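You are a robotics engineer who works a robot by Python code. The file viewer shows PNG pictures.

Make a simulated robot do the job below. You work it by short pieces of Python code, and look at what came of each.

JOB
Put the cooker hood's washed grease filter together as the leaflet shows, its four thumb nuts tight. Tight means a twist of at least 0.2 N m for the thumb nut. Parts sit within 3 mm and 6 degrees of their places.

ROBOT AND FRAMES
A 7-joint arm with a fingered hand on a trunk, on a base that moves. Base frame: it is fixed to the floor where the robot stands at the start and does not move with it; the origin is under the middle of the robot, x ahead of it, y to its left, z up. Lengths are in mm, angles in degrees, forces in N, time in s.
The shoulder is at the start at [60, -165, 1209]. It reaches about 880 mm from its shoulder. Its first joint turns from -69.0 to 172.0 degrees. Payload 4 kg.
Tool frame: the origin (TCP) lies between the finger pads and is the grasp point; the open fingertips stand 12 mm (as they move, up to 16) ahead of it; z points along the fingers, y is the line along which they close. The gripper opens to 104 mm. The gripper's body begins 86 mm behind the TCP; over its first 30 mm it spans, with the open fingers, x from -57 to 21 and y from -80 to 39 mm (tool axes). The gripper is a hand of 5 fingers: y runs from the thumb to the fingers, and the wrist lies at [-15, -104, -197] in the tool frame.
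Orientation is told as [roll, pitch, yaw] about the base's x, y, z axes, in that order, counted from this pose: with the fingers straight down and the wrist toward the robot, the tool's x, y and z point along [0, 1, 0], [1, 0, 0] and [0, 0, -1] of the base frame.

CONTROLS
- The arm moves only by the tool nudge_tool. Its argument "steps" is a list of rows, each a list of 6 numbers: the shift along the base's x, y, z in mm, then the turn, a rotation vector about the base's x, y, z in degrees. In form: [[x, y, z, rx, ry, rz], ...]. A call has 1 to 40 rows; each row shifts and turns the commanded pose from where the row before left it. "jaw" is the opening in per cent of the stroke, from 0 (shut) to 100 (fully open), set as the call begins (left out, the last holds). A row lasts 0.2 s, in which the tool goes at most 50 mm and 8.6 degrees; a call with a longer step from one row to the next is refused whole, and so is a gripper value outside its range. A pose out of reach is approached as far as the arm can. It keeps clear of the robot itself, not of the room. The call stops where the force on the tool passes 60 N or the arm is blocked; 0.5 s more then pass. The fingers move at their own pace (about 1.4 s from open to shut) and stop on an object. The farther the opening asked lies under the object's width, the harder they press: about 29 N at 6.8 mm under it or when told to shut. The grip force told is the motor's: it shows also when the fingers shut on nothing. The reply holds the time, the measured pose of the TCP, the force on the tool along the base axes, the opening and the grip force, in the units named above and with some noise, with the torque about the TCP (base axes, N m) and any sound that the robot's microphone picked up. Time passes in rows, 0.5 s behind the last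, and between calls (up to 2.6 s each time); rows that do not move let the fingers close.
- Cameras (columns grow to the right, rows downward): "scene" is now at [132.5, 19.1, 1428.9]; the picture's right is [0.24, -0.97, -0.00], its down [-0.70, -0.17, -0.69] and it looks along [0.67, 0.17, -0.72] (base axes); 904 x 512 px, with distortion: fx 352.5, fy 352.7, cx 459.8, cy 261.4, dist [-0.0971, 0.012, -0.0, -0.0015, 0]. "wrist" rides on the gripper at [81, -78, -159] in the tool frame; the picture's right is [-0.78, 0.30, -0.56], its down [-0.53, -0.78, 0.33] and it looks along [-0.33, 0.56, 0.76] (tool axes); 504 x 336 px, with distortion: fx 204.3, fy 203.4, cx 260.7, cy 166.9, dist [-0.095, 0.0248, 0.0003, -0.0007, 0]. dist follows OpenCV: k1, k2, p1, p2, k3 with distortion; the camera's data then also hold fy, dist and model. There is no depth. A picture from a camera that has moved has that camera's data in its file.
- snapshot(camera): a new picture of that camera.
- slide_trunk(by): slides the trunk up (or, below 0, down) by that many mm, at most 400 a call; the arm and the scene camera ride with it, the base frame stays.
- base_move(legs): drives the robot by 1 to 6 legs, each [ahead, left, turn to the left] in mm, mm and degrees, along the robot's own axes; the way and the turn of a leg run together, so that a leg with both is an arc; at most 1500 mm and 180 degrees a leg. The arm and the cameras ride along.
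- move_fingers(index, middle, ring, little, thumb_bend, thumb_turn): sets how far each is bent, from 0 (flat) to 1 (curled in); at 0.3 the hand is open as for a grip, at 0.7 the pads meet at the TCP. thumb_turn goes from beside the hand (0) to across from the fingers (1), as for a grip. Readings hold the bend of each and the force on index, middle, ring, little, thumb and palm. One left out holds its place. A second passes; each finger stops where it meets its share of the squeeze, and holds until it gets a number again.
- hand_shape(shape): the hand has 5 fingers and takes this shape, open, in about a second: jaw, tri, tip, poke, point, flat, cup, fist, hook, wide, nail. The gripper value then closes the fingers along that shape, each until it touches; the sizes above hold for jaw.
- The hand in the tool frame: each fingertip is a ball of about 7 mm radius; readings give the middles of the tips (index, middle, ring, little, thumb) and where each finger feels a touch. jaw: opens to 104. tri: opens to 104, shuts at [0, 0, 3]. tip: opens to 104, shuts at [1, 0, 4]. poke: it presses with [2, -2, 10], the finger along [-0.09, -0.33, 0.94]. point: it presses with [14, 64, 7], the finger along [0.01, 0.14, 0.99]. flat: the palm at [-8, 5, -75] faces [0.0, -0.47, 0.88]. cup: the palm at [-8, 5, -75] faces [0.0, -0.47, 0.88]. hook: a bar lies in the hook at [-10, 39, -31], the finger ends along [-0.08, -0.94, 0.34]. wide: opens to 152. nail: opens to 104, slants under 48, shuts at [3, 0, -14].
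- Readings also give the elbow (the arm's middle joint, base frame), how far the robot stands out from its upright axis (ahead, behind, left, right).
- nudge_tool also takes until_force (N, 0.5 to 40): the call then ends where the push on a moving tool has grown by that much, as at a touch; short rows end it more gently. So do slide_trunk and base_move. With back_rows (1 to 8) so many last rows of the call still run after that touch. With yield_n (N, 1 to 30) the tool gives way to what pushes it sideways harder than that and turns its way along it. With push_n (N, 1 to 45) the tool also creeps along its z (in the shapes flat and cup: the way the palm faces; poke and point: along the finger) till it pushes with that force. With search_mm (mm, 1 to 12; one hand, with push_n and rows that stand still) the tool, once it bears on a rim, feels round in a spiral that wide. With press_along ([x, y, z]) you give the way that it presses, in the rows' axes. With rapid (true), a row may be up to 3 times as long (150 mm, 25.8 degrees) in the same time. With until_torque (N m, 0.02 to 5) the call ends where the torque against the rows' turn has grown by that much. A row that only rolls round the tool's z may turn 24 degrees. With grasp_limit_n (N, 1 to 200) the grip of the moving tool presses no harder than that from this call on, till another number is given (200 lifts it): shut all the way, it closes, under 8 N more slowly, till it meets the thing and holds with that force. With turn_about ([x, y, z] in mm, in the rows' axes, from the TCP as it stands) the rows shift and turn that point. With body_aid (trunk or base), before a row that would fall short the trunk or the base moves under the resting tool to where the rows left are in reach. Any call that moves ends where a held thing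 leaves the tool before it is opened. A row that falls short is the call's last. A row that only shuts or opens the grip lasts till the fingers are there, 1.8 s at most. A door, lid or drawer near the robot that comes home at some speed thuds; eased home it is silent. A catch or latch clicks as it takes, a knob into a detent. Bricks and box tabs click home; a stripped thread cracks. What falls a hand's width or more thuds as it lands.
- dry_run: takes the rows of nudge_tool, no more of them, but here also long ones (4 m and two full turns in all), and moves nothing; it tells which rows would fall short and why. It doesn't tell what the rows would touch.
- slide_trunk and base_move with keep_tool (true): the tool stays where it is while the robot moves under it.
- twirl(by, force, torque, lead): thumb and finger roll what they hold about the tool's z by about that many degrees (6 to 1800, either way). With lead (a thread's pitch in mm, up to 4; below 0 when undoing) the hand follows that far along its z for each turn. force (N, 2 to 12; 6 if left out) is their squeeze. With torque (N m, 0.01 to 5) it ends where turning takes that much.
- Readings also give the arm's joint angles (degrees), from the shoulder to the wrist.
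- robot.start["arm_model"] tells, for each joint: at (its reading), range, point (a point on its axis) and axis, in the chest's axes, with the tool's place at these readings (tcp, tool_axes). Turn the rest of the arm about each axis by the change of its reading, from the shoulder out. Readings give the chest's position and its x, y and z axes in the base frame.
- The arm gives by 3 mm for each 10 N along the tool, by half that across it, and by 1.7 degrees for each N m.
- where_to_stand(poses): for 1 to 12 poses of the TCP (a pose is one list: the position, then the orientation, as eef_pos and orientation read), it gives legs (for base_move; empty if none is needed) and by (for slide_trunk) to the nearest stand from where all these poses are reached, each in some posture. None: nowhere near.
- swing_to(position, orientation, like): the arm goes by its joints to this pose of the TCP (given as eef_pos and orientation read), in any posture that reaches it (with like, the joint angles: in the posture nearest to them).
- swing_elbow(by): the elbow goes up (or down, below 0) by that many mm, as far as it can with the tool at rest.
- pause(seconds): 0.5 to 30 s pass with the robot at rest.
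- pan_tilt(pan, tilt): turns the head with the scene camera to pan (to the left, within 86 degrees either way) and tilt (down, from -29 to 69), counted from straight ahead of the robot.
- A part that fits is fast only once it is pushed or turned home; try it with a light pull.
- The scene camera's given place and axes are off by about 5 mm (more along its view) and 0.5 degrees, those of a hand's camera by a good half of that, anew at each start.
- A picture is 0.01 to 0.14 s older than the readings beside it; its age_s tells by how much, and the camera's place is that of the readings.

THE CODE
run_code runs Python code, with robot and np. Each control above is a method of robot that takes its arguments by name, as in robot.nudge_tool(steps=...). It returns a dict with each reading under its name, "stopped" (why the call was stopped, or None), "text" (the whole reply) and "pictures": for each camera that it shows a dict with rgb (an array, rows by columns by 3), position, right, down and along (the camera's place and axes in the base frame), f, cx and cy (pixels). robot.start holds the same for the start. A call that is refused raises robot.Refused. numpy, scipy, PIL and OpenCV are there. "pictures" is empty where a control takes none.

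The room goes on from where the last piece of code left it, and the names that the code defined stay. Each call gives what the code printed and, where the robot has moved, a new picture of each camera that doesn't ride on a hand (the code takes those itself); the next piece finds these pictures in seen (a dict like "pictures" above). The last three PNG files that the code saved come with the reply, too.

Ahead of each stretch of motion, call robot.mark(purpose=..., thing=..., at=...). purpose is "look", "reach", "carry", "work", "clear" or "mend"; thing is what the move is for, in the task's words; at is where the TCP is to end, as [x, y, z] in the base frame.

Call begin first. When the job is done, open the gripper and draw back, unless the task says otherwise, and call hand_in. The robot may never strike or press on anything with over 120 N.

Request:
begin()

```text
The code runs in /workdir/runs/start0.
t: 0.0
eef_pos: [260.4, 174.4, 1262.8]
orientation: [0.0, 0.0, 0.0]
contact_force: [0.3, -0.3, 0.9]
ft_torque: [0.01, -0.01, 0.01]
finger_gap: 103.6
finger_force: 0.0
shape: jaw
bend: [0.3, 0.3, 0.3, 0.3, 0.3, 0.97]
finger forces: [0.1, 0.0, 0.0, 0.1, 0.0, 0.0]
fingertips: [[6.2, 57.7, 3.1], [-10.7, 59.2, 3.4], [-28.3, 58.6, 0.3], [-43.2, 56.8, -18.7], [0.3, -58.9, 2.3]]
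joint angles: [145.6, -0.3, -78.7, 107.7, -68.8, 94.4, -69.3]
elbow: [247.0, -142.5, 1492.9]
trunk travel left (down, up): [-704.0, 206.0]
robot x, y, heading: [3.2, 0.7, -0.0]
stands out: [336.0, 240.0, 240.0, 240.0]
chest position: [1.4, 1.0, 1208.7]
chest axes: [[1.0, 0.0, -0.0014], [0.0, 1.0, 0.0004], [0.0014, -0.0004, 1.0]]
head pan, tilt: [13.8, 46.1]
at 0 s; pictures: scene
```

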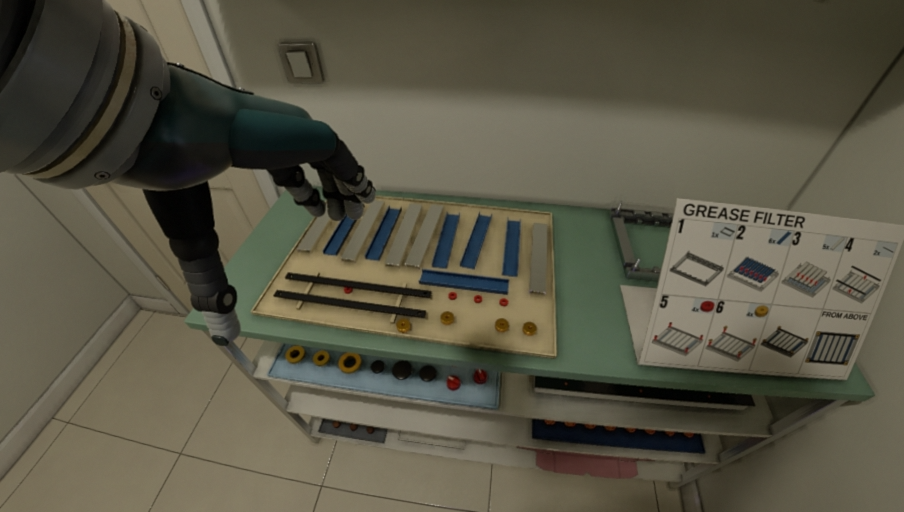

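```python
import cv2, json
from PIL import Image
print(robot.start.keys())
p=robot.start['pictures']['scene']
print({k:v for k,v in p.items() if k!='rgb'})
print(robot.start['arm_model'])
def crop(p,x0,y0,x1,y1,s,name):
    im=p['rgb'] if isinstance(p,dict) else p
    c=cv2.resize(np.ascontiguousarray(im[y0:y1,x0:x1]),None,fx=s,fy=s,interpolation=cv2.INTER_CUBIC)
    Image.fromarray(c).save(name)
crop(p,620,190,904,390,5,'a.png')
crop(p,240,180,570,370,4,'b.png')
print(robot.start['text'])
```

```text
dict_keys(['stopped', 'text', 't', 'eef_pos', 'orientation', 'contact_force', 'ft_torque', 'finger_gap', 'finger_force', 'shape', 'bend', 'finger forces', 'fingertips', 'joint angles', 'elbow', 'trunk travel left (down, up)', 'robot x, y, heading', 'stands out', 'chest position', 'chest axes', 'head pan, tilt', 'pictures', 'arm_model'])
{'position': array([ 132.5,   19.1, 1428.9]), 'right': array([ 2.378e-01, -9.713e-01, -8.000e-04]), 'down': array([-0.7007, -0.171 , -0.6926]), 'along': array([ 0.6726,  0.1652, -0.7213]), 'f': 352.5, 'cx': 459.8, 'cy': 261.4, 'fy': 352.7, 'dist': array([-0.0971,  0.012 , -0.    , -0.0015,  0.    ]), 'model': 'radial', 'age_s': 0.05}
{'at': [145.64, -0.28, -78.74, 107.74, -68.83, 94.44, -69.29], 'range': [[-66.0, 170.0], [-23.0, 147.0], [-147.0, 147.0], [2.0, 144.0], [-164.0, 164.0], [-115.0, 115.0], [-172.0, 172.0]], 'point': [[58.3, -94.5, 0.0], [58.3, -164.5, 0.1], [115.7, -163.9, 84.3], [246.5, -143.0, 283.1], [222.7, -41.5, 284.0], [151.3, 161.4, 251.1], [184.5, 161.4, 207.2]], 'axis': [[0.0, -1.0, 0.0004], [0.8263, -0.0002, -0.5632], [0.5632, 0.0053, 0.8263], [-0.8099, -0.195, 0.5532], [-0.3279, 0.9325, -0.1513], [-0.7461, -0.3538, -0.5641], [0.6032, -0.0004, -0.7976]], 'slides': [False, False, False, False, False, False, False], 'tcp':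 [256.1, 176.4, 54.0], 'tool_axes': [[0.0, 1.0, -0.0004], [1.0, 0.0, 0.0018], [0.0018, -0.0004, -1.0]]}
t: 0.0
eef_pos: [260.4, 174.4, 1262.8]
orientation: [0.0, 0.0, 0.0]
contact_force: [0.3, -0.3, 0.9]
ft_torque: [0.01, -0.01, 0.01]
finger_gap: 103.6
finger_force: 0.0
shape: jaw
bend: [0.3, 0.3, 0.3, 0.3, 0.3, 0.97]
finger forces: [0.1, 0.0, 0.0, 0.1, 0.0, 0.0]
fingertips: [[6.2, 57.7, 3.1], [-10.7, 59.2, 3.4], [-28.3, 58.6, 0.3], [-43.2, 56.8, -18.7], [0.3, -58.9, 2.3]]
joint angles: [145.6, -0.3, -78.7, 107.7, -68.8, 94.4, -69.3]
elbow: [247.0, -142.5, 1492.9]
trunk travel left (down, up): [-704.0, 206.0]
robot x, y, heading: [3.2, 0.7, -0.0]
stands out: [336.0, 240.0, 240.0, 240.0]
chest position: [1.4, 1.0, 1208.7]
chest axes: [[1.0, 0.0, -0.0014], [0.0, 1.0, 0.0004], [0.0014, -0.0004, 1.0]]
head pan, tilt: [13.8, 46.1]
at 0 s; pictures: a.png, b.png
```

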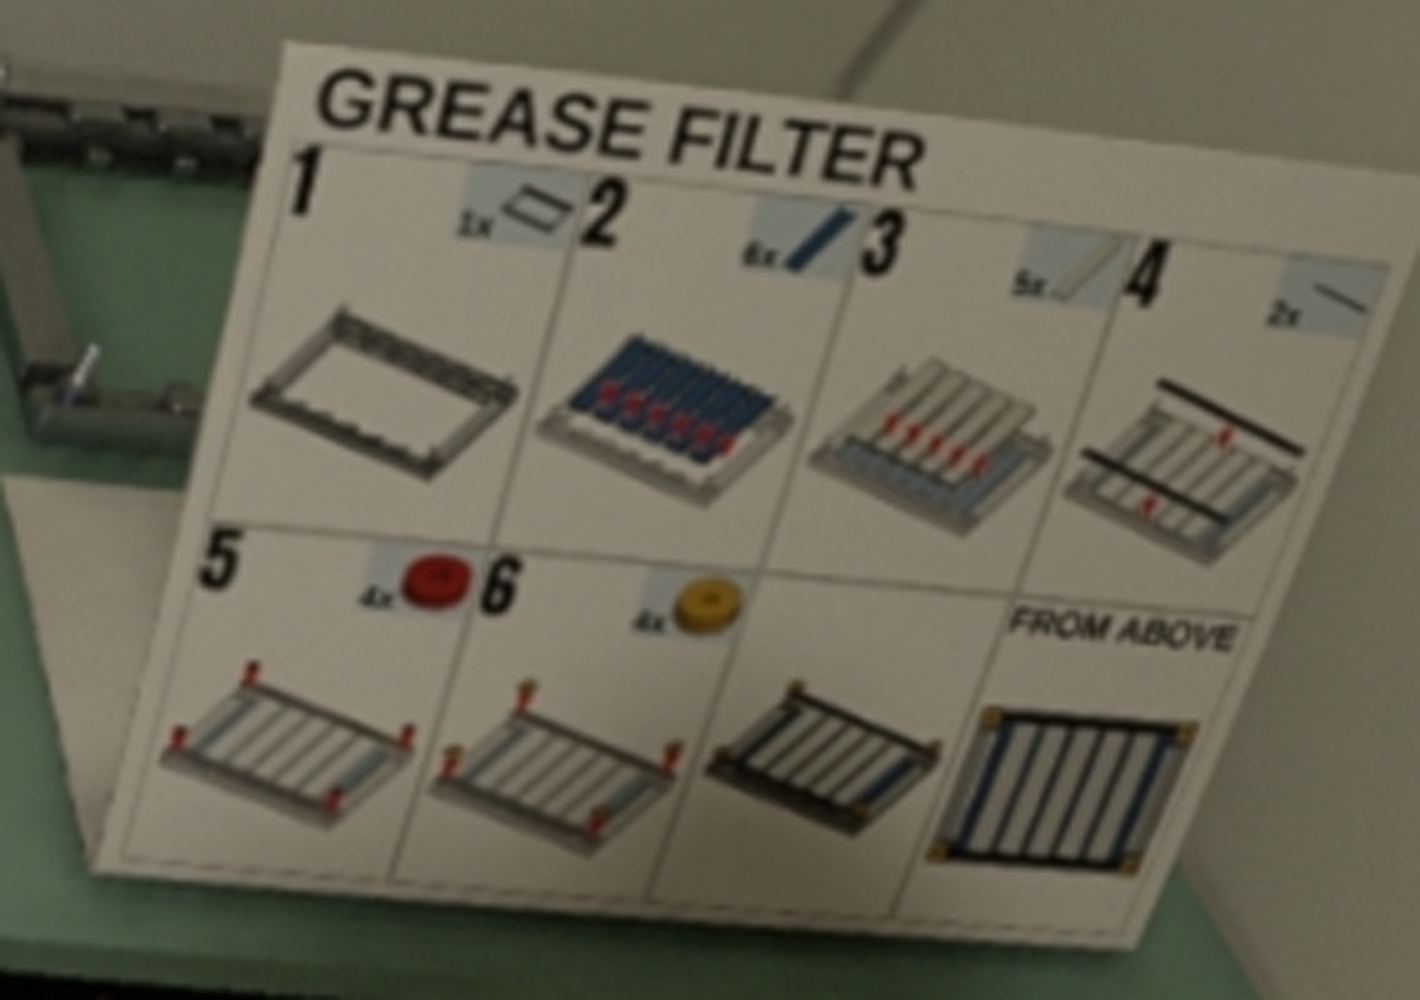

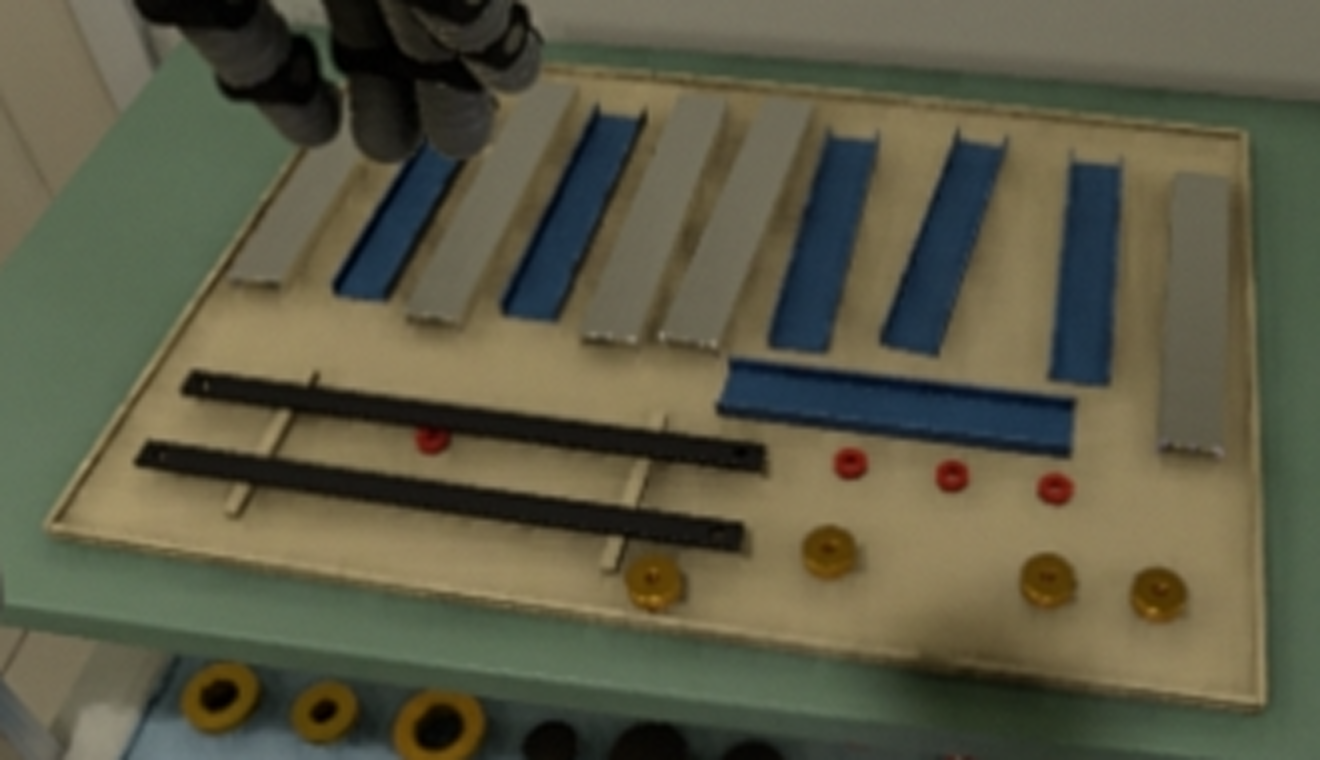

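```python
from scipy.spatial.transform import Rotation as Rot
def K(p): return np.array([[p['f'],0,p['cx']],[0,p.get('fy',p['f']),p['cy']],[0,0,1.]])
def Rc(p):
    R=np.array([p['right'],p['down'],p['along']]).T
    u,s,vt=np.linalg.svd(R); return u@vt
def rays(p,uv):
    uv=np.array(uv,float).reshape(-1,1,2)
    n=cv2.undistortPointsIter(uv,K(p),np.array(p['dist'],float),None,None,(cv2.TERM_CRITERIA_COUNT|cv2.TERM_CRITERIA_EPS,50,1e-9)).reshape(-1,2)
    d=np.c_[n,np.ones(len(n))]@Rc(p).T
    return d/np.linalg.norm(d,axis=1)[:,None]
def onz(p,uv,z):
    d=rays(p,uv); o=np.array(p['position'])
    return o+d*((z-o[2])/d[:,2])[:,None]
def proj(p,X):
    X=np.array(X,float).reshape(-1,3)
    c=(X-np.array(p['position']))@Rc(p)
    x=c[:,0]/c[:,2]; y=c[:,1]/c[:,2]
    k1,k2,p1,p2,k3=p['dist']; r2=x*x+y*y
    g=1+k1*r2+k2*r2**2+k3*r2**3
    xd=x*g+2*p1*x*y+p2*(r2+2*x*x); yd=y*g+p1*(r2+2*y*y)+2*p2*x*y
    return np.c_[p['f']*xd+p['cx'],p.get('fy',p['f'])*yd+p['cy']]
def tri(obs):
    A=np.zeros((3,3));b=np.zeros(3)
    for p,uv in obs:
        d=rays(p,[uv])[0];o=np.array(p['position']);M=np.eye(3)-np.outer(d,d);A+=M;b+=M@o
    X=np.linalg.solve(A,b)
    return X,[np.round(proj(p,X)[0]-uv,2) for p,uv in obs]
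def snap(cam,n=6):
    ps=[robot.snapshot(camera=cam)['pictures'][cam] for i in range(n)]
    q=dict(ps[-1]); q['rgbf']=np.mean([x['rgb'].astype(np.float32) for x in ps],0)
    q['rgb']=np.clip(q['rgbf']+.5,0,255).astype(np.uint8)
    for k in ['position','right','down','along']: q[k]=np.mean([x[k] for x in ps],0)
    return q
def enh(im,g=0.7,gain=1.25):
    return (np.clip((im.astype(np.float32)/255*gain),0,1)**g*255).astype(np.uint8)
def crop(p,x0,y0,x1,y1,s,name,grid=0,pts=None,e=True):
    im=p['rgb'] if isinstance(p,dict) else p
    c=cv2.resize(np.ascontiguousarray(im[y0:y1,x0:x1]),None,fx=s,fy=s,interpolation=cv2.INTER_CUBIC)
    if e: c=enh(c)
    f=lambda u,v:(int(round((u-x0+.5)*s-.5)),int(round((v-y0+.5)*s-.5)))
    if grid:
        for u in range((x0//grid+1)*grid,x1,grid):
            a=f(u,y0)[0]; cv2.line(c,(a,0),(a,10),(255,255,0),1); cv2.putText(c,str(u),(a-12,24),0,.4,(255,255,0),1)
        for v in range((y0//grid+1)*grid,y1,grid):
            a=f(x0,v)[1]; cv2.line(c,(0,a),(10,a),(255,255,0),1); cv2.putText(c,str(v),(12,a+4),0,.4,(255,255,0),1)
    if pts is not None:
        for u,v in pts: cv2.drawMarker(c,f(u,v),(0,255,0),cv2.MARKER_CROSS,9,1)
    if name: Image.fromarray(c).save(name)
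    return c
S0=snap('scene',8); W0=snap('wrist',8)
print({k:v for k,v in W0.items() if 'rgb' not in k})
crop(W0,0,0,504,336,3,'a.png',grid=20)
crop(S0,620,190,904,390,5,'b.png')
for z in (800,850,900): print(z,onz(S0,[(252,311),(556,356),(552,213),(628,275),(615,210),(190,322),(873,395)],z).round())
```

```text
{'position': array([ 183.1,  255.4, 1422.3]), 'right': array([ 0.2981, -0.7757,  0.5562]), 'down': array([-0.7764, -0.536 , -0.3315]), 'along': array([ 0.5553, -0.3331, -0.7621]), 'f': 204.3, 'cx': 260.7, 'cy': 166.9, 'fy': 203.4, 'dist': array([-0.095 ,  0.0248,  0.0003, -0.0007,  0.    ]), 'model': 'radial', 'age_s': 0.037}
800 [[ 458.  580.  800.]
 [ 511.  -85.  800.]
 [ 969.  -49.  800.]
 [ 772. -247.  800.]
 [1032. -232.  800.]
 [ 393.  704.  800.]
 [ 552. -751.  800.]]
850 [[ 432.  535.  850.]
 [ 481.  -77.  850.]
 [ 903.  -44.  850.]
 [ 721. -226.  850.]
 [ 960. -212.  850.]
 [ 373.  650.  850.]
 [ 519. -690.  850.]]
900 [[ 406.  491.  900.]
 [ 451.  -68.  900.]
 [ 836.  -38.  900.]
 [ 670. -205.  900.]
 [ 889. -192.  900.]
 [ 352.  595.  900.]
 [ 485. -629.  900.]]
at 0 s; pictures: a.png, b.png
```

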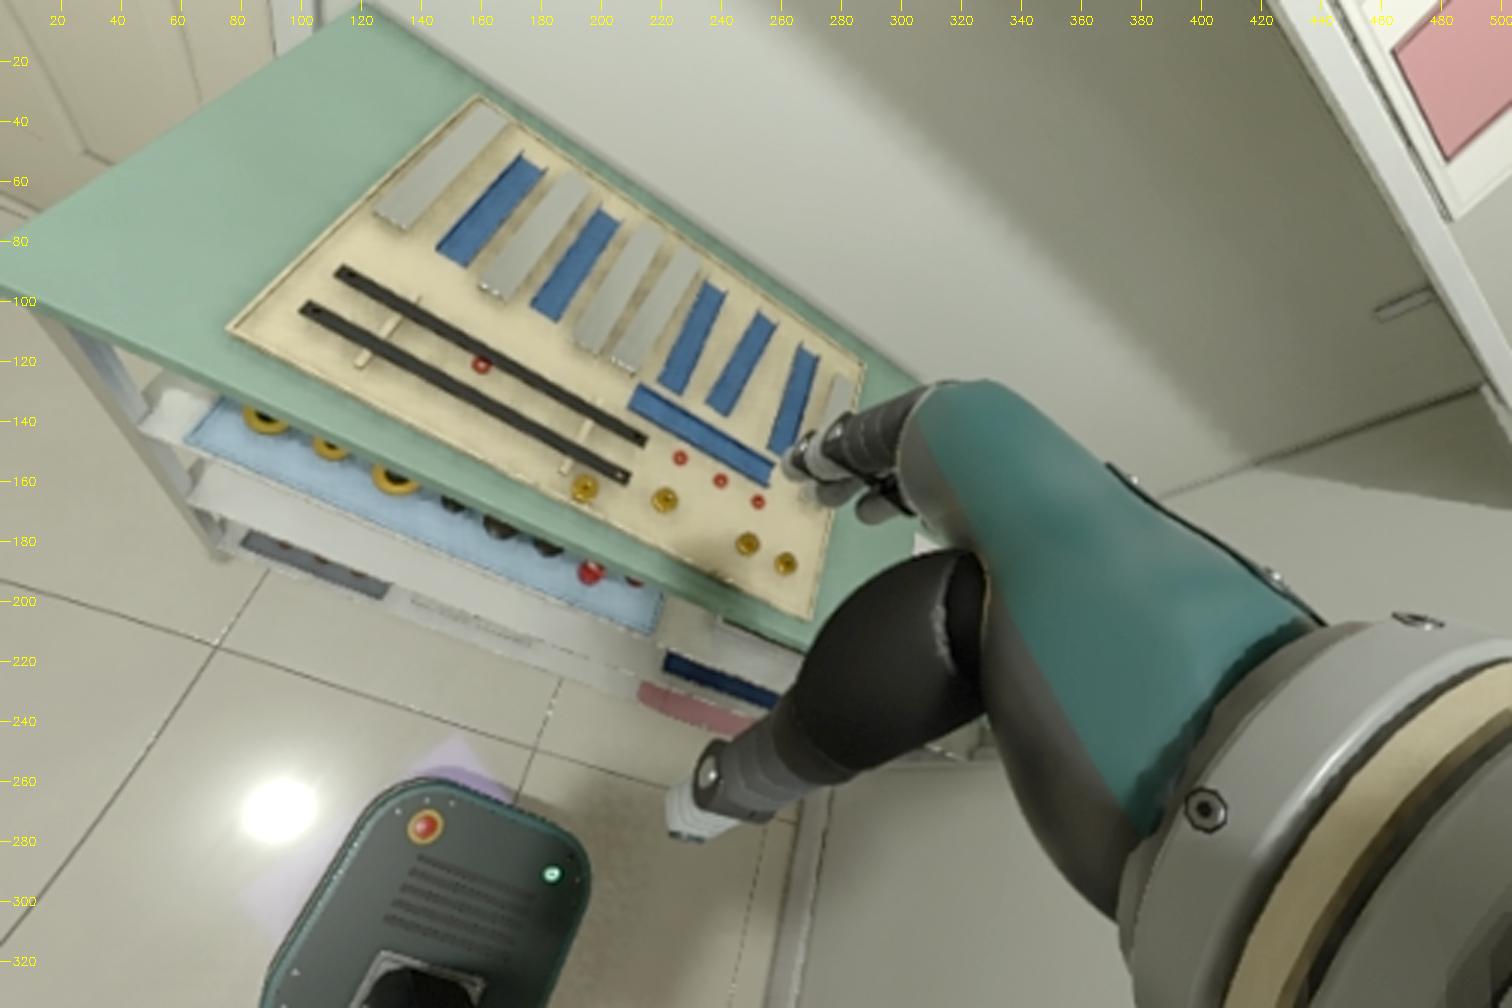

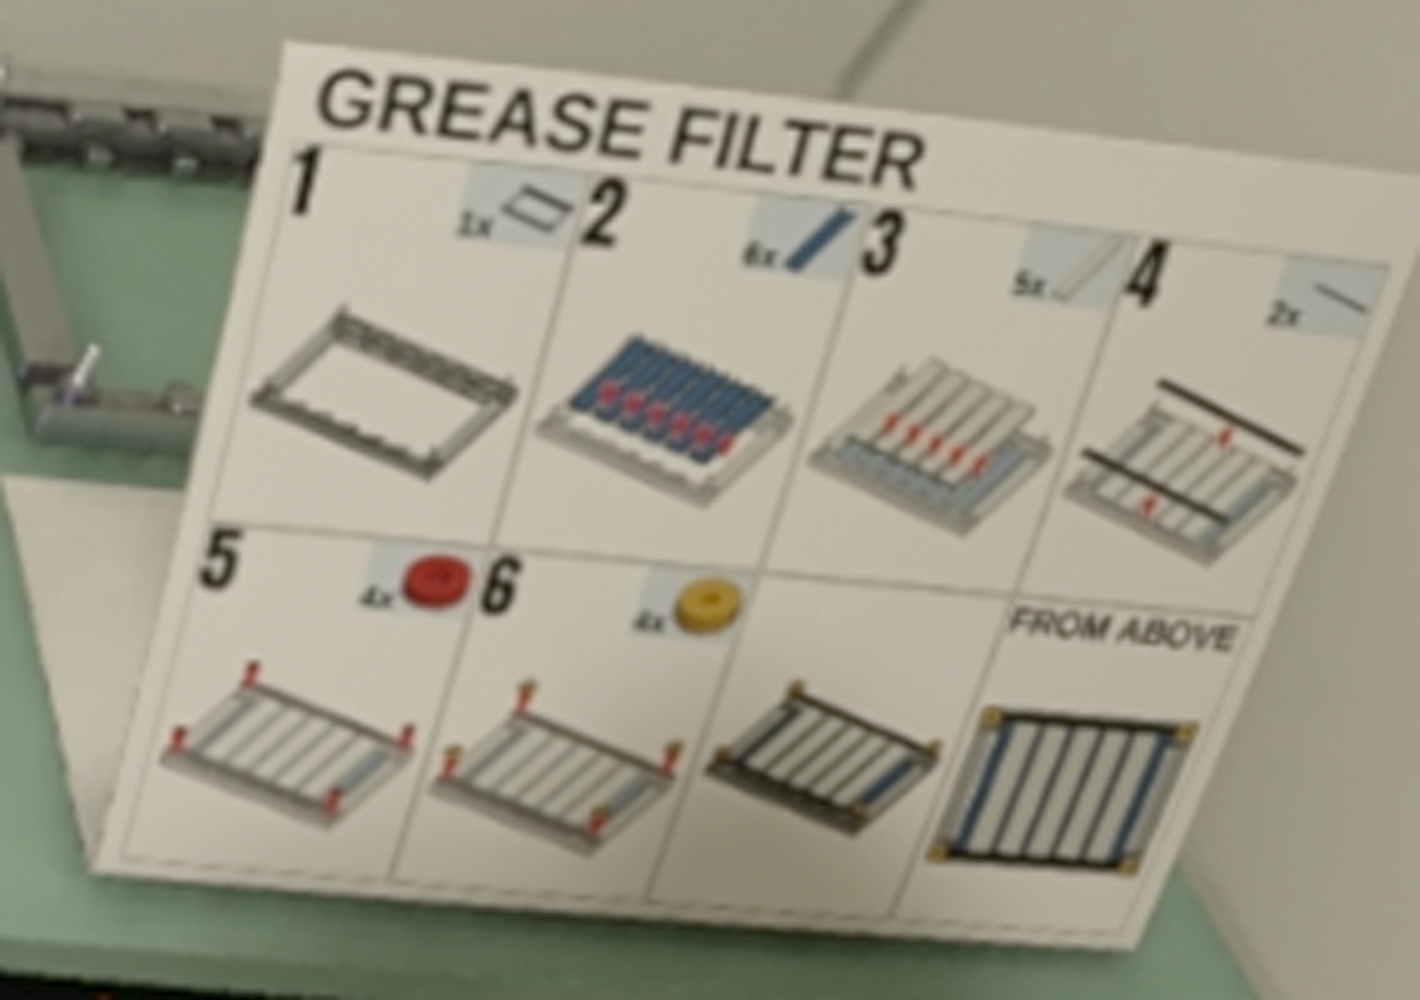

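```python
def blobs(p,kind,roi=None,minA=4):
    im=p['rgbf'] if 'rgbf' in p else p['rgb'].astype(np.float32)
    r,g,b=im[...,0],im[...,1],im[...,2]
    if kind=='red': m=(r>1.6*g)&(r>1.6*b)&(r>50)
    if kind=='gold': m=(r>2.0*b)&(g>1.6*b)&(r<1.7*g)&(r>50)
    if kind=='blue': m=(b>1.35*r)&(b>30)
    n,l,st,c=cv2.connectedComponentsWithStats(m.astype(np.uint8))
    out=[]
    for i in range(1,n):
        if st[i,4]>=minA and (roi is None or (roi[0]<c[i,0]<roi[2] and roi[1]<c[i,1]<roi[3])): out.append((c[i].round(2),st[i,4]))
    return sorted(out,key=lambda t:t[0][0])
a=blobs(S0,'red',(300,270,560,320));b=blobs(W0,'red',(140,110,280,175));print(a,b)
for (u,_),(v,_) in zip(a,b): print(tri([(S0,u),(W0,v)]))
a=blobs(S0,'gold',(380,305,560,340),20);b=blobs(W0,'gold',(180,155,280,195),10);print(a,b)
for (u,_),(v,_) in zip(a,b): print(tri([(S0,u),(W0,v)]))
for u,v in [((252,311),(75.5,108.5)),((556,356),(269.5,205.5)),((552,213),(287.5,121))]: print(tri([(S0,u),(W0,v)]))
crop(S0,0,0,904,512,2,'a.png',grid=50)
```

```text
[(array([347.42, 289.93]), np.int32(45)), (array([446.8, 316.6]), np.int32(5)), (array([452.22, 295.36]), np.int32(55)), (array([477.63, 298.5 ]), np.int32(54)), (array([503.26, 301.72]), np.int32(58))] [(array([159.71, 121.43]), np.int32(21)), (array([226.47, 152.13]), np.int32(15)), (array([239.71, 159.5 ]), np.int32(14)), (array([252.38, 166.77]), np.int32(13))]
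(array([529.92098533, 363.63007955, 850.79225868]), [array([-0.56,  1.16]), array([ 0.67, -0.62])])
(array([546.25929342, 144.11761293, 847.05125014]), [array([  1.93, -10.28]), array([-3.49,  5.3 ])])
(array([498.48512204, 121.18340906, 954.79503138]), [array([ 0.73, -2.24]), array([-0.94,  1.07])])
(array([502.11504102,  77.39882774, 954.87952107]), [array([ 0.72, -2.27]), array([-0.92,  1.04])])
[(array([403.38, 325.11]), np.int32(205)), (array([446.94, 317.96]), np.int32(169)), (array([501.42, 325.23]), np.int32(176)), (array([529.06, 328.59]), np.int32(172))] [(array([194.33, 162.33]), np.int32(78)), (array([221.07, 166.47]), np.int32(59)), (array([248.62, 181.1 ]), np.int32(48)), (array([261.16, 187.66]), np.int32(44))]
(array([471.67054104, 214.85327845, 858.18654441]), [array([-0.5 ,  1.08]), array([ 0.54, -0.54])])
(array([507.97828712, 137.76066257, 859.07593419]), [array([-0.3 ,  0.73]), array([ 0.33, -0.35])])
(array([516.49079924,  31.88022196, 859.83842596]), [array([-0.17,  0.45]), array([ 0.19, -0.2 ])])
(array([521.46386915, -20.77338497, 859.62479398]), [array([-0.13,  0.38]), array([ 0.15, -0.16])])
(array([428.23001139, 536.01090629, 849.15311745]), [array([-1.25,  1.71]), array([ 1.5 , -0.98])])
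(array([479.77534714, -76.3816342 , 854.19821063]), [array([ 0.21, -0.65]), array([-0.24,  0.27])])
(array([921.4965553 , -45.00015457, 835.53631465]), [array([-0.04,  0.14]), array([ 0.06, -0.06])])
at 0 s; pictures: a.png
```

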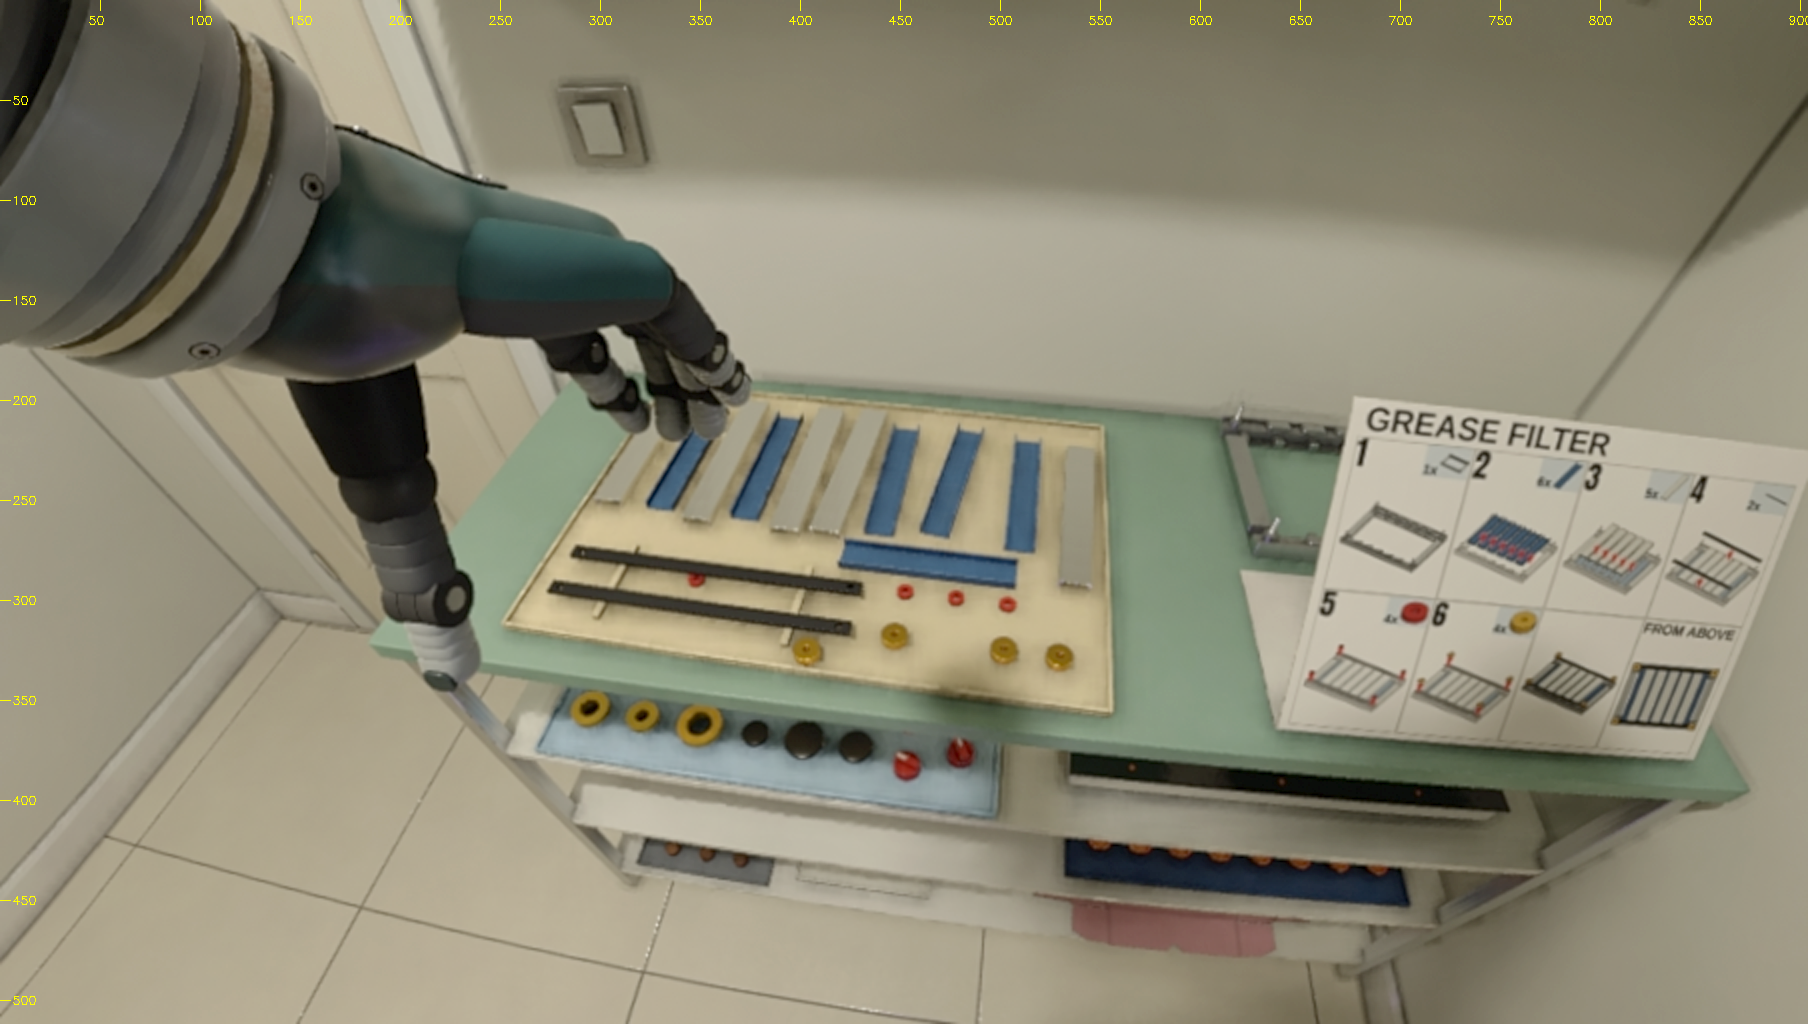

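```python
P=onz(S0,[(638,364),(847,379),(620,285)],850);print(P.round())
for z in (1000,1025,1050,1075,1100): print(z,onz(S0,[(677,198)],z).round())
print((P[0]+P[2])/2)
robot.mark(purpose="look",thing="filter frame and the room above it",at=[260,174,1263])
r=robot.pan_tilt(pan=-30,tilt=25)
S1=snap('scene',8)
crop(S1,0,0,904,512,2,'a.png',grid=50)
print({k:v for k,v in S1.items() if 'rgb' not in k})
```

```text
[[ 497. -227.  850.]
 [ 545. -649.  850.]
 [ 686. -205.  850.]]
1000 [[ 827. -292. 1000.]]
1025 [[ 786. -274. 1025.]]
1050 [[ 746. -256. 1050.]]
1075 [[ 705. -237. 1075.]]
1100 [[ 665. -219. 1100.]]
[ 591.5082461  -216.33721221  850.        ]
{'position': array([ 1.4010e+02, -1.0000e-01,  1.4387e+03]), 'right': array([ 5.2e-03, -1.0e+00, -4.0e-04]), 'down': array([-0.6378, -0.003 , -0.7702]), 'along': array([ 0.7701,  0.0043, -0.6379]), 'f': 352.5, 'cx': 459.8, 'cy': 261.4, 'fy': 352.7, 'dist': array([-0.0971,  0.012 , -0.    , -0.0015,  0.    ]), 'model': 'radial', 'age_s': 0.045}
at 1 s; pictures: scene, a.png
```

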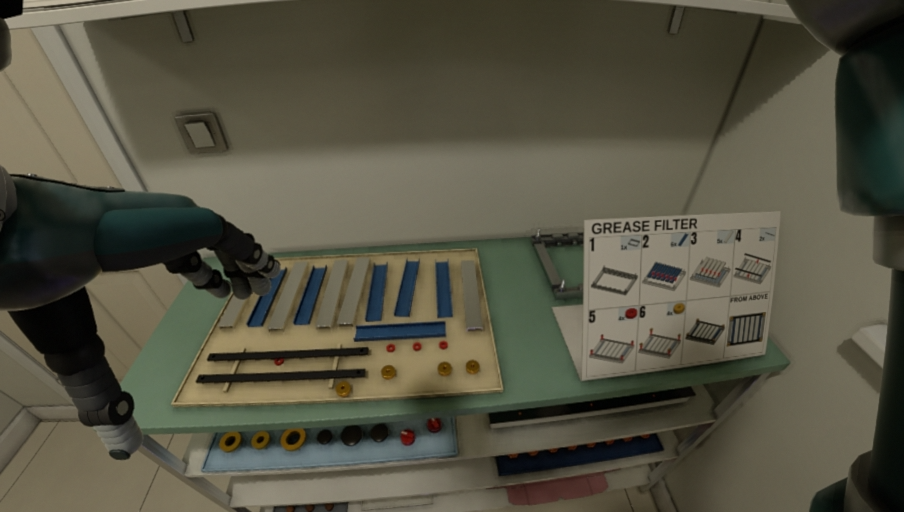

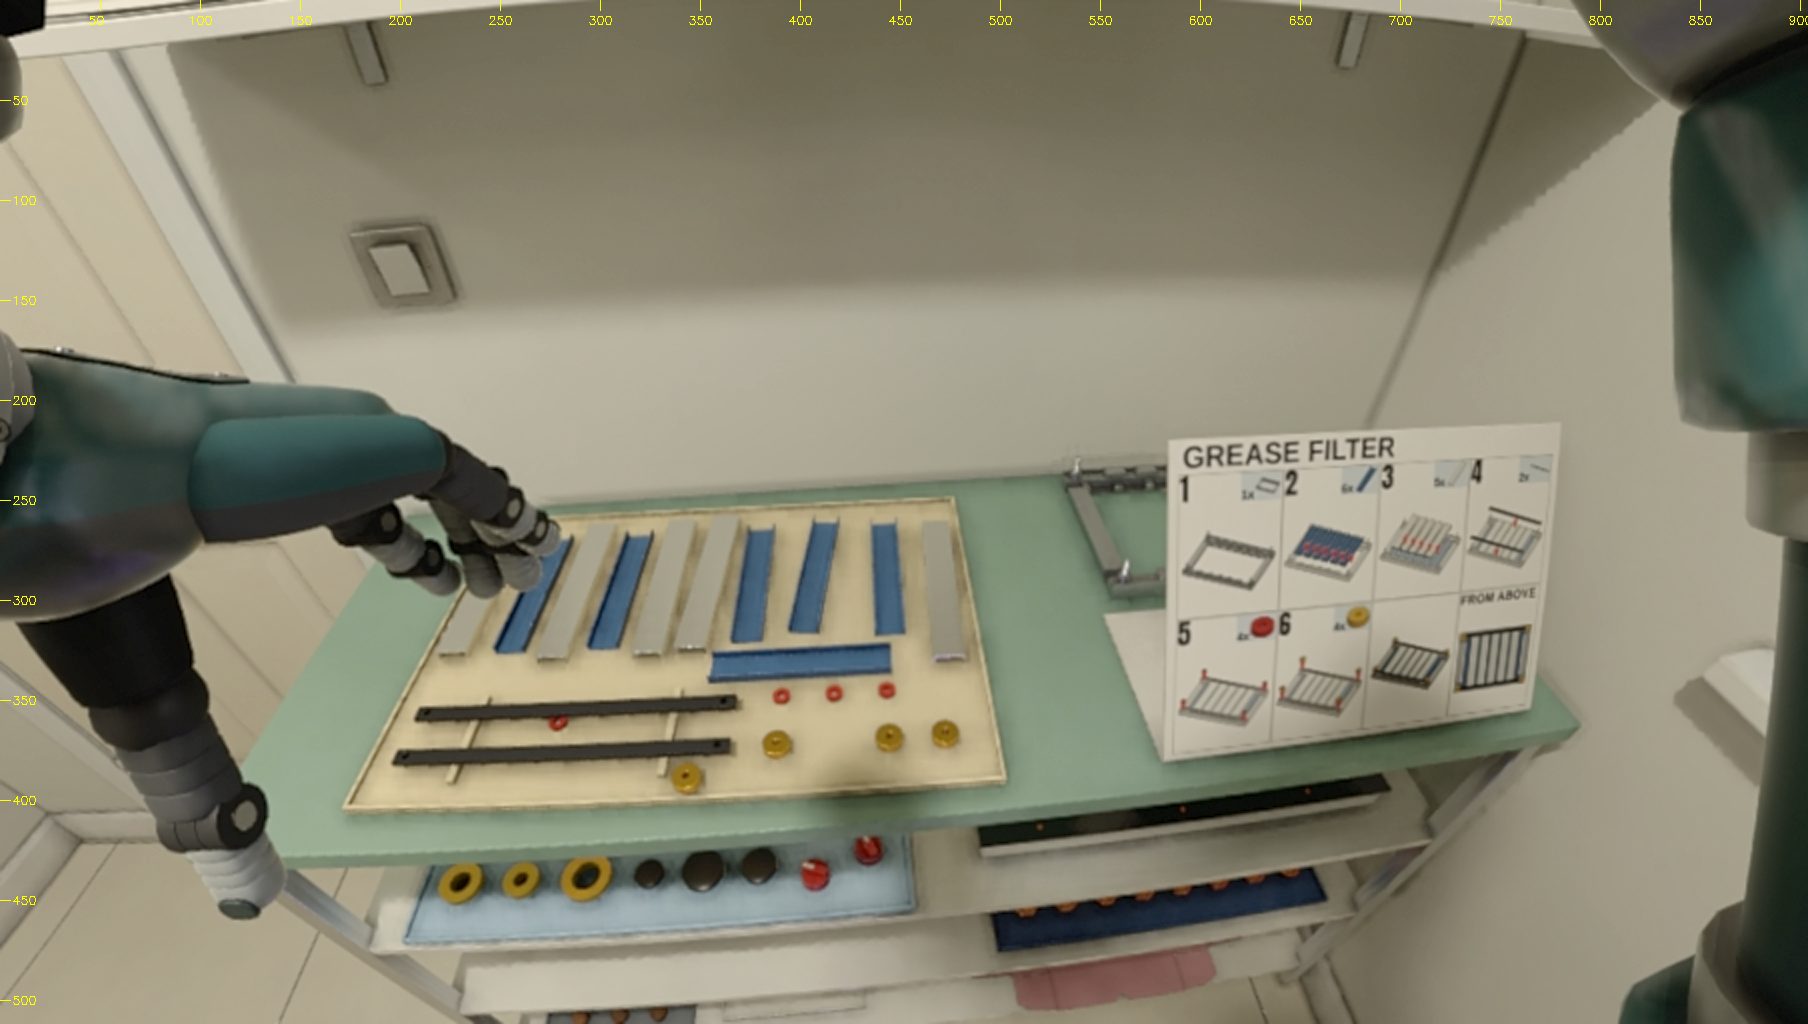

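```python
print(r['text'])
for z in (1100,1125,1150,1175): print(z,onz(S0,[(677,198)],z).round(),onz(S1,[(584,220),(780,211)],z).round())
```

```text
t: 1.2
eef_pos: [260.5, 174.5, 1262.7]
orientation: [0.1, 0.0, 0.0]
contact_force: [-0.3, 0.0, -0.1]
ft_torque: [-0.02, 0.02, 0.01]
finger_gap: 103.6
finger_force: 0.2
shape: jaw
bend: [0.3, 0.3, 0.3, 0.3, 0.3, 0.97]
finger forces: [0.0, 0.0, 0.1, 0.0, 0.0, 0.0]
fingertips: [[6.2, 57.7, 3.1], [-10.7, 59.2, 3.4], [-28.3, 58.6, 0.3], [-43.2, 56.8, -18.7], [0.3, -58.9, 2.3]]
joint angles: [145.6, -0.3, -78.8, 107.7, -68.8, 94.4, -69.3]
elbow: [247.0, -142.5, 1492.9]
trunk travel left (down, up): [-704.0, 206.0]
robot x, y, heading: [3.2, 0.7, -0.0]
stands out: [336.0, 240.0, 240.0, 240.0]
chest position: [1.4, 1.0, 1208.7]
chest axes: [[1.0, 0.0, -0.0014], [0.0, 1.0, 0.0004], [0.0014, -0.0004, 1.0]]
head pan, tilt: [0.3, 39.6]
cut short: leg 1
1100 [[ 665. -219. 1100.]] [[ 666. -219. 1100.]
 [ 713. -651. 1100.]]
1125 [[ 624. -201. 1125.]] [[ 627. -203. 1125.]
 [ 671. -603. 1125.]]
1150 [[ 584. -183. 1150.]] [[ 588. -187. 1150.]
 [ 629. -555. 1150.]]
1175 [[ 543. -165. 1175.]] [[ 549. -171. 1175.]
 [ 586. -507. 1175.]]
at 1 s; pictures: none, as the robot has not moved
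```

```python
far=onz(S1,[(280,250.5),(400,245),(530,237.5)],850);print('far',far.round())
near=onz(S1,[(145,428),(450,410),(789,361)],850);print('near',near.round())
print('S0 far',onz(S0,[(380,191),(500,199),(610,207.5)],850).round())
def onplane(p,uv,n,d0):
    d=rays(p,uv);o=np.array(p['position']);return o+d*((d0-o@n)/(d@n))[:,None]
th=np.radians(6.0);nw=np.array([np.cos(th),np.sin(th),0]);print(far@nw,near@nw)
dw=(far@nw).mean()
print('brackets',onplane(S1,[(186,42),(673,33),(762,18),(684,212),(203,135)],nw,dw).round())
print('W0 bracket',onplane(W0,[(459,105)],nw,dw).round())
for dd in (0,100,150,200,250,300): print(dd,onplane(S1,[(20,27),(180,11),(650,2),(760,17)],nw,dw-dd).round()[:,1:].tolist(), onplane(W0,[(427,0),(504,106)],nw,dw-dd).round()[:,1:].tolist())
crop(S1,520,215,600,320,10,'a.png',grid=10)
crop(S0,600,190,690,300,10,'b.png',grid=10)
crop(S1,0,0,904,100,2,'c.png',grid=50)
```

```text
far [[ 896.  505.  850.]
 [ 922.  171.  850.]
 [ 959. -197.  850.]]
near [[ 383.  561.  850.]
 [ 442.   19.  850.]
 [ 525. -694.  850.]]
S0 far [[ 888.  438.  850.]
 [ 930.  101.  850.]
 [ 968. -199.  850.]]
[944.11837867 934.36760902 933.35426704] [439.767831   441.55939233 449.34936151]
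brackets [[ 886.  535. 1373.]
 [ 990. -455. 1373.]
 [1013. -667. 1419.]
 [1012. -666.  910.]
 [ 882.  574. 1187.]]
W0 bracket [[ 989. -441. 1376.]]
0 [[847.0, 1430.0], [526.0, 1426.0], [-384.0, 1427.0], [-661.0, 1420.0]] [[-17.0, 1440.0], [-542.0, 1476.0]]
100 [[741.0, 1431.0], [460.0, 1428.0], [-336.0, 1429.0], [-578.0, 1423.0]] [[21.0, 1438.0], [-432.0, 1468.0]]
150 [[688.0, 1432.0], [427.0, 1428.0], [-312.0, 1429.0], [-537.0, 1424.0]] [[39.0, 1436.0], [-377.0, 1465.0]]
200 [[635.0, 1432.0], [394.0, 1429.0], [-288.0, 1430.0], [-495.0, 1425.0]] [[58.0, 1435.0], [-323.0, 1461.0]]
250 [[582.0, 1433.0], [361.0, 1430.0], [-264.0, 1431.0], [-454.0, 1426.0]] [[77.0, 1434.0], [-268.0, 1457.0]]
300 [[529.0, 1433.0], [328.0, 1431.0], [-239.0, 1431.0], [-412.0, 1427.0]] [[95.0, 1433.0], [-213.0, 1454.0]]
at 1 s; pictures: a.png, b.png, c.png
```

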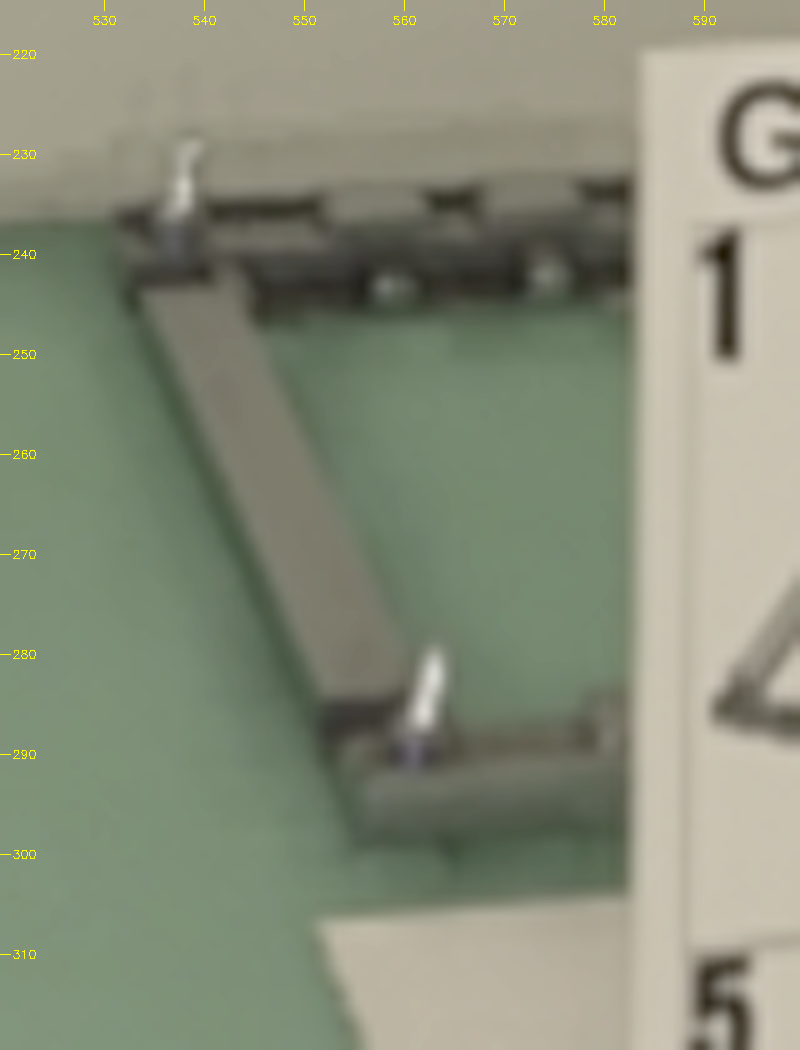

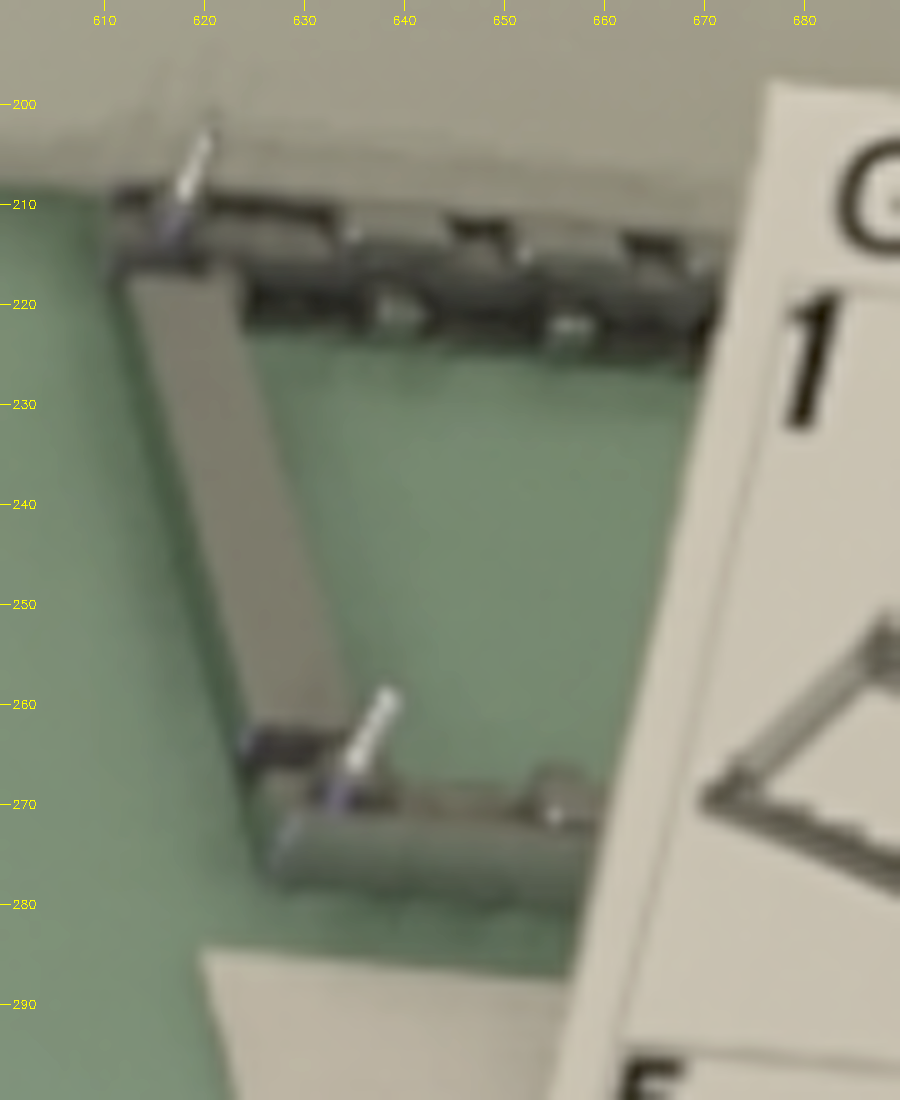

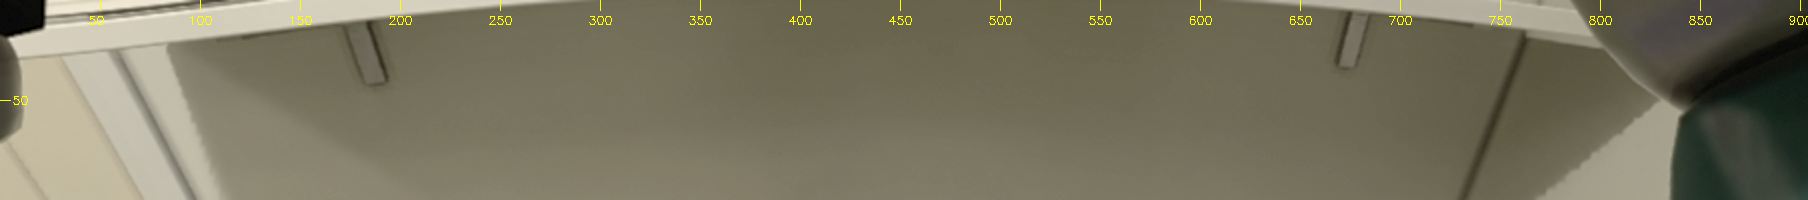

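```python
nv=np.array([-np.sin(th),np.cos(th),0]);RT=np.array([nw,nv,[0,0,1]])
T=lambda X:np.array(X)@RT.T
B=lambda X:np.array(X,float)@RT
out=[(88,330),(92,311),(110,282),(128,264),(143,259),(160,262),(183,272),(194,282),(197,295),(190,320),(183,335)]
for z in (150,250,350): print(z,onz(W0,out,z).round()[:,:2].tolist())
print('frame S1 z850',T(onz(S1,[(555,299),(582,297.5),(546,246.5),(582,245),(532,246),(551,306.5),(582,304)],850)).round())
print('frame S0 z850',T(onz(S0,[(626.5,278),(657,280.5),(624,222.5),(668,227),(610,218),(619.5,284.5)],850)).round())
for z in (870,880,890,900): print(z,T(onz(S1,[(563,279.5),(538.5,228.5),(561,291),(537,239)],z)).round().tolist())
print('leaflet',T(onz(S1,[(582,379.5),(765,355)],850)).round(),T(onz(S1,[(584,220),(780,211)],1109)).round())
print('tray',T(onz(S1,[(172,405),(503,391),(477,248.5)],855)).round())
def ortho(p,u0,u1,v0,v1,z,s,name=None,grid=50):
    us=np.arange(u1,u0,-1/s);vs=np.arange(v1,v0,-1/s)
    V,U=np.meshgrid(vs,us)
    uv=proj(p,B(np.c_[U.ravel(),V.ravel(),np.full(U.size,z)])).astype(np.float32)
    im=cv2.remap(p['rgb'],uv[:,0].reshape(U.shape),uv[:,1].reshape(U.shape),cv2.INTER_CUBIC)
    im=enh(im)
    if grid:
        for u in range(int(np.ceil(u0/grid))*grid,int(u1),grid):
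            a=int(round((u1-u)*s));cv2.line(im,(0,a),(12,a),(255,255,0),1);cv2.putText(im,str(u),(14,a+4),0,.4,(255,255,0),1)
        for v in range(int(np.ceil(v0/grid))*grid,int(v1),grid):
            a=int(round((v1-v)*s));cv2.line(im,(a,0),(a,12),(255,255,0),1);cv2.putText(im,str(v),(a-14,25),0,.4,(255,255,0),1)
    if name: Image.fromarray(im).save(name)
    return im
ortho(S1,420,960,-420,520,855,1.8,'a.png');ortho(W0,420,960,-420,520,855,1.8,'b.png');
```

```text
150 [[-143.0, 185.0], [-78.0, 214.0], [45.0, 215.0], [143.0, 186.0], [190.0, 135.0], [209.0, 49.0], [207.0, -90.0], [181.0, -173.0], [125.0, -219.0], [3.0, -237.0], [-68.0, -233.0]]
250 [[-117.0, 191.0], [-58.0, 217.0], [56.0, 218.0], [146.0, 192.0], [190.0, 144.0], [207.0, 65.0], [205.0, -63.0], [181.0, -139.0], [130.0, -182.0], [17.0, -199.0], [-49.0, -195.0]]
350 [[-92.0, 196.0], [-37.0, 221.0], [67.0, 221.0], [149.0, 197.0], [189.0, 154.0], [205.0, 82.0], [203.0, -36.0], [181.0, -105.0], [135.0, -145.0], [32.0, -160.0], [-29.0, -156.0]]
frame S1 z850 [[ 687. -293.  850.]
 [ 685. -359.  850.]
 [ 887. -330.  850.]
 [ 884. -434.  850.]
 [ 893. -291.  850.]
 [ 665. -277.  850.]
 [ 665. -351.  850.]]
frame S0 z850 [[ 684. -295.  850.]
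 [ 685. -364.  850.]
 [ 882. -326.  850.]
 [ 881. -443.  850.]
 [ 895. -292.  850.]
 [ 662. -275.  850.]]
870 [[730.0, -323.0, 870.0], [947.0, -322.0, 870.0], [692.0, -305.0, 870.0], [898.0, -304.0, 870.0]]
880 [[720.0, -317.0, 880.0], [933.0, -317.0, 880.0], [683.0, -300.0, 880.0], [884.0, -299.0, 880.0]]
890 [[709.0, -312.0, 890.0], [919.0, -311.0, 890.0], [673.0, -295.0, 890.0], [871.0, -294.0, 890.0]]
900 [[699.0, -307.0, 900.0], [905.0, -306.0, 900.0], [663.0, -290.0, 900.0], [858.0, -289.0, 900.0]]
leaflet [[ 474. -281.  850.]
 [ 472. -700.  850.]] [[ 626. -280. 1109.]
 [ 628. -704. 1109.]]
tray [[ 481.  483.  855.]
 [ 466. -126.  855.]
 [ 891. -136.  855.]]
at 1 s; pictures: a.png, b.png
```

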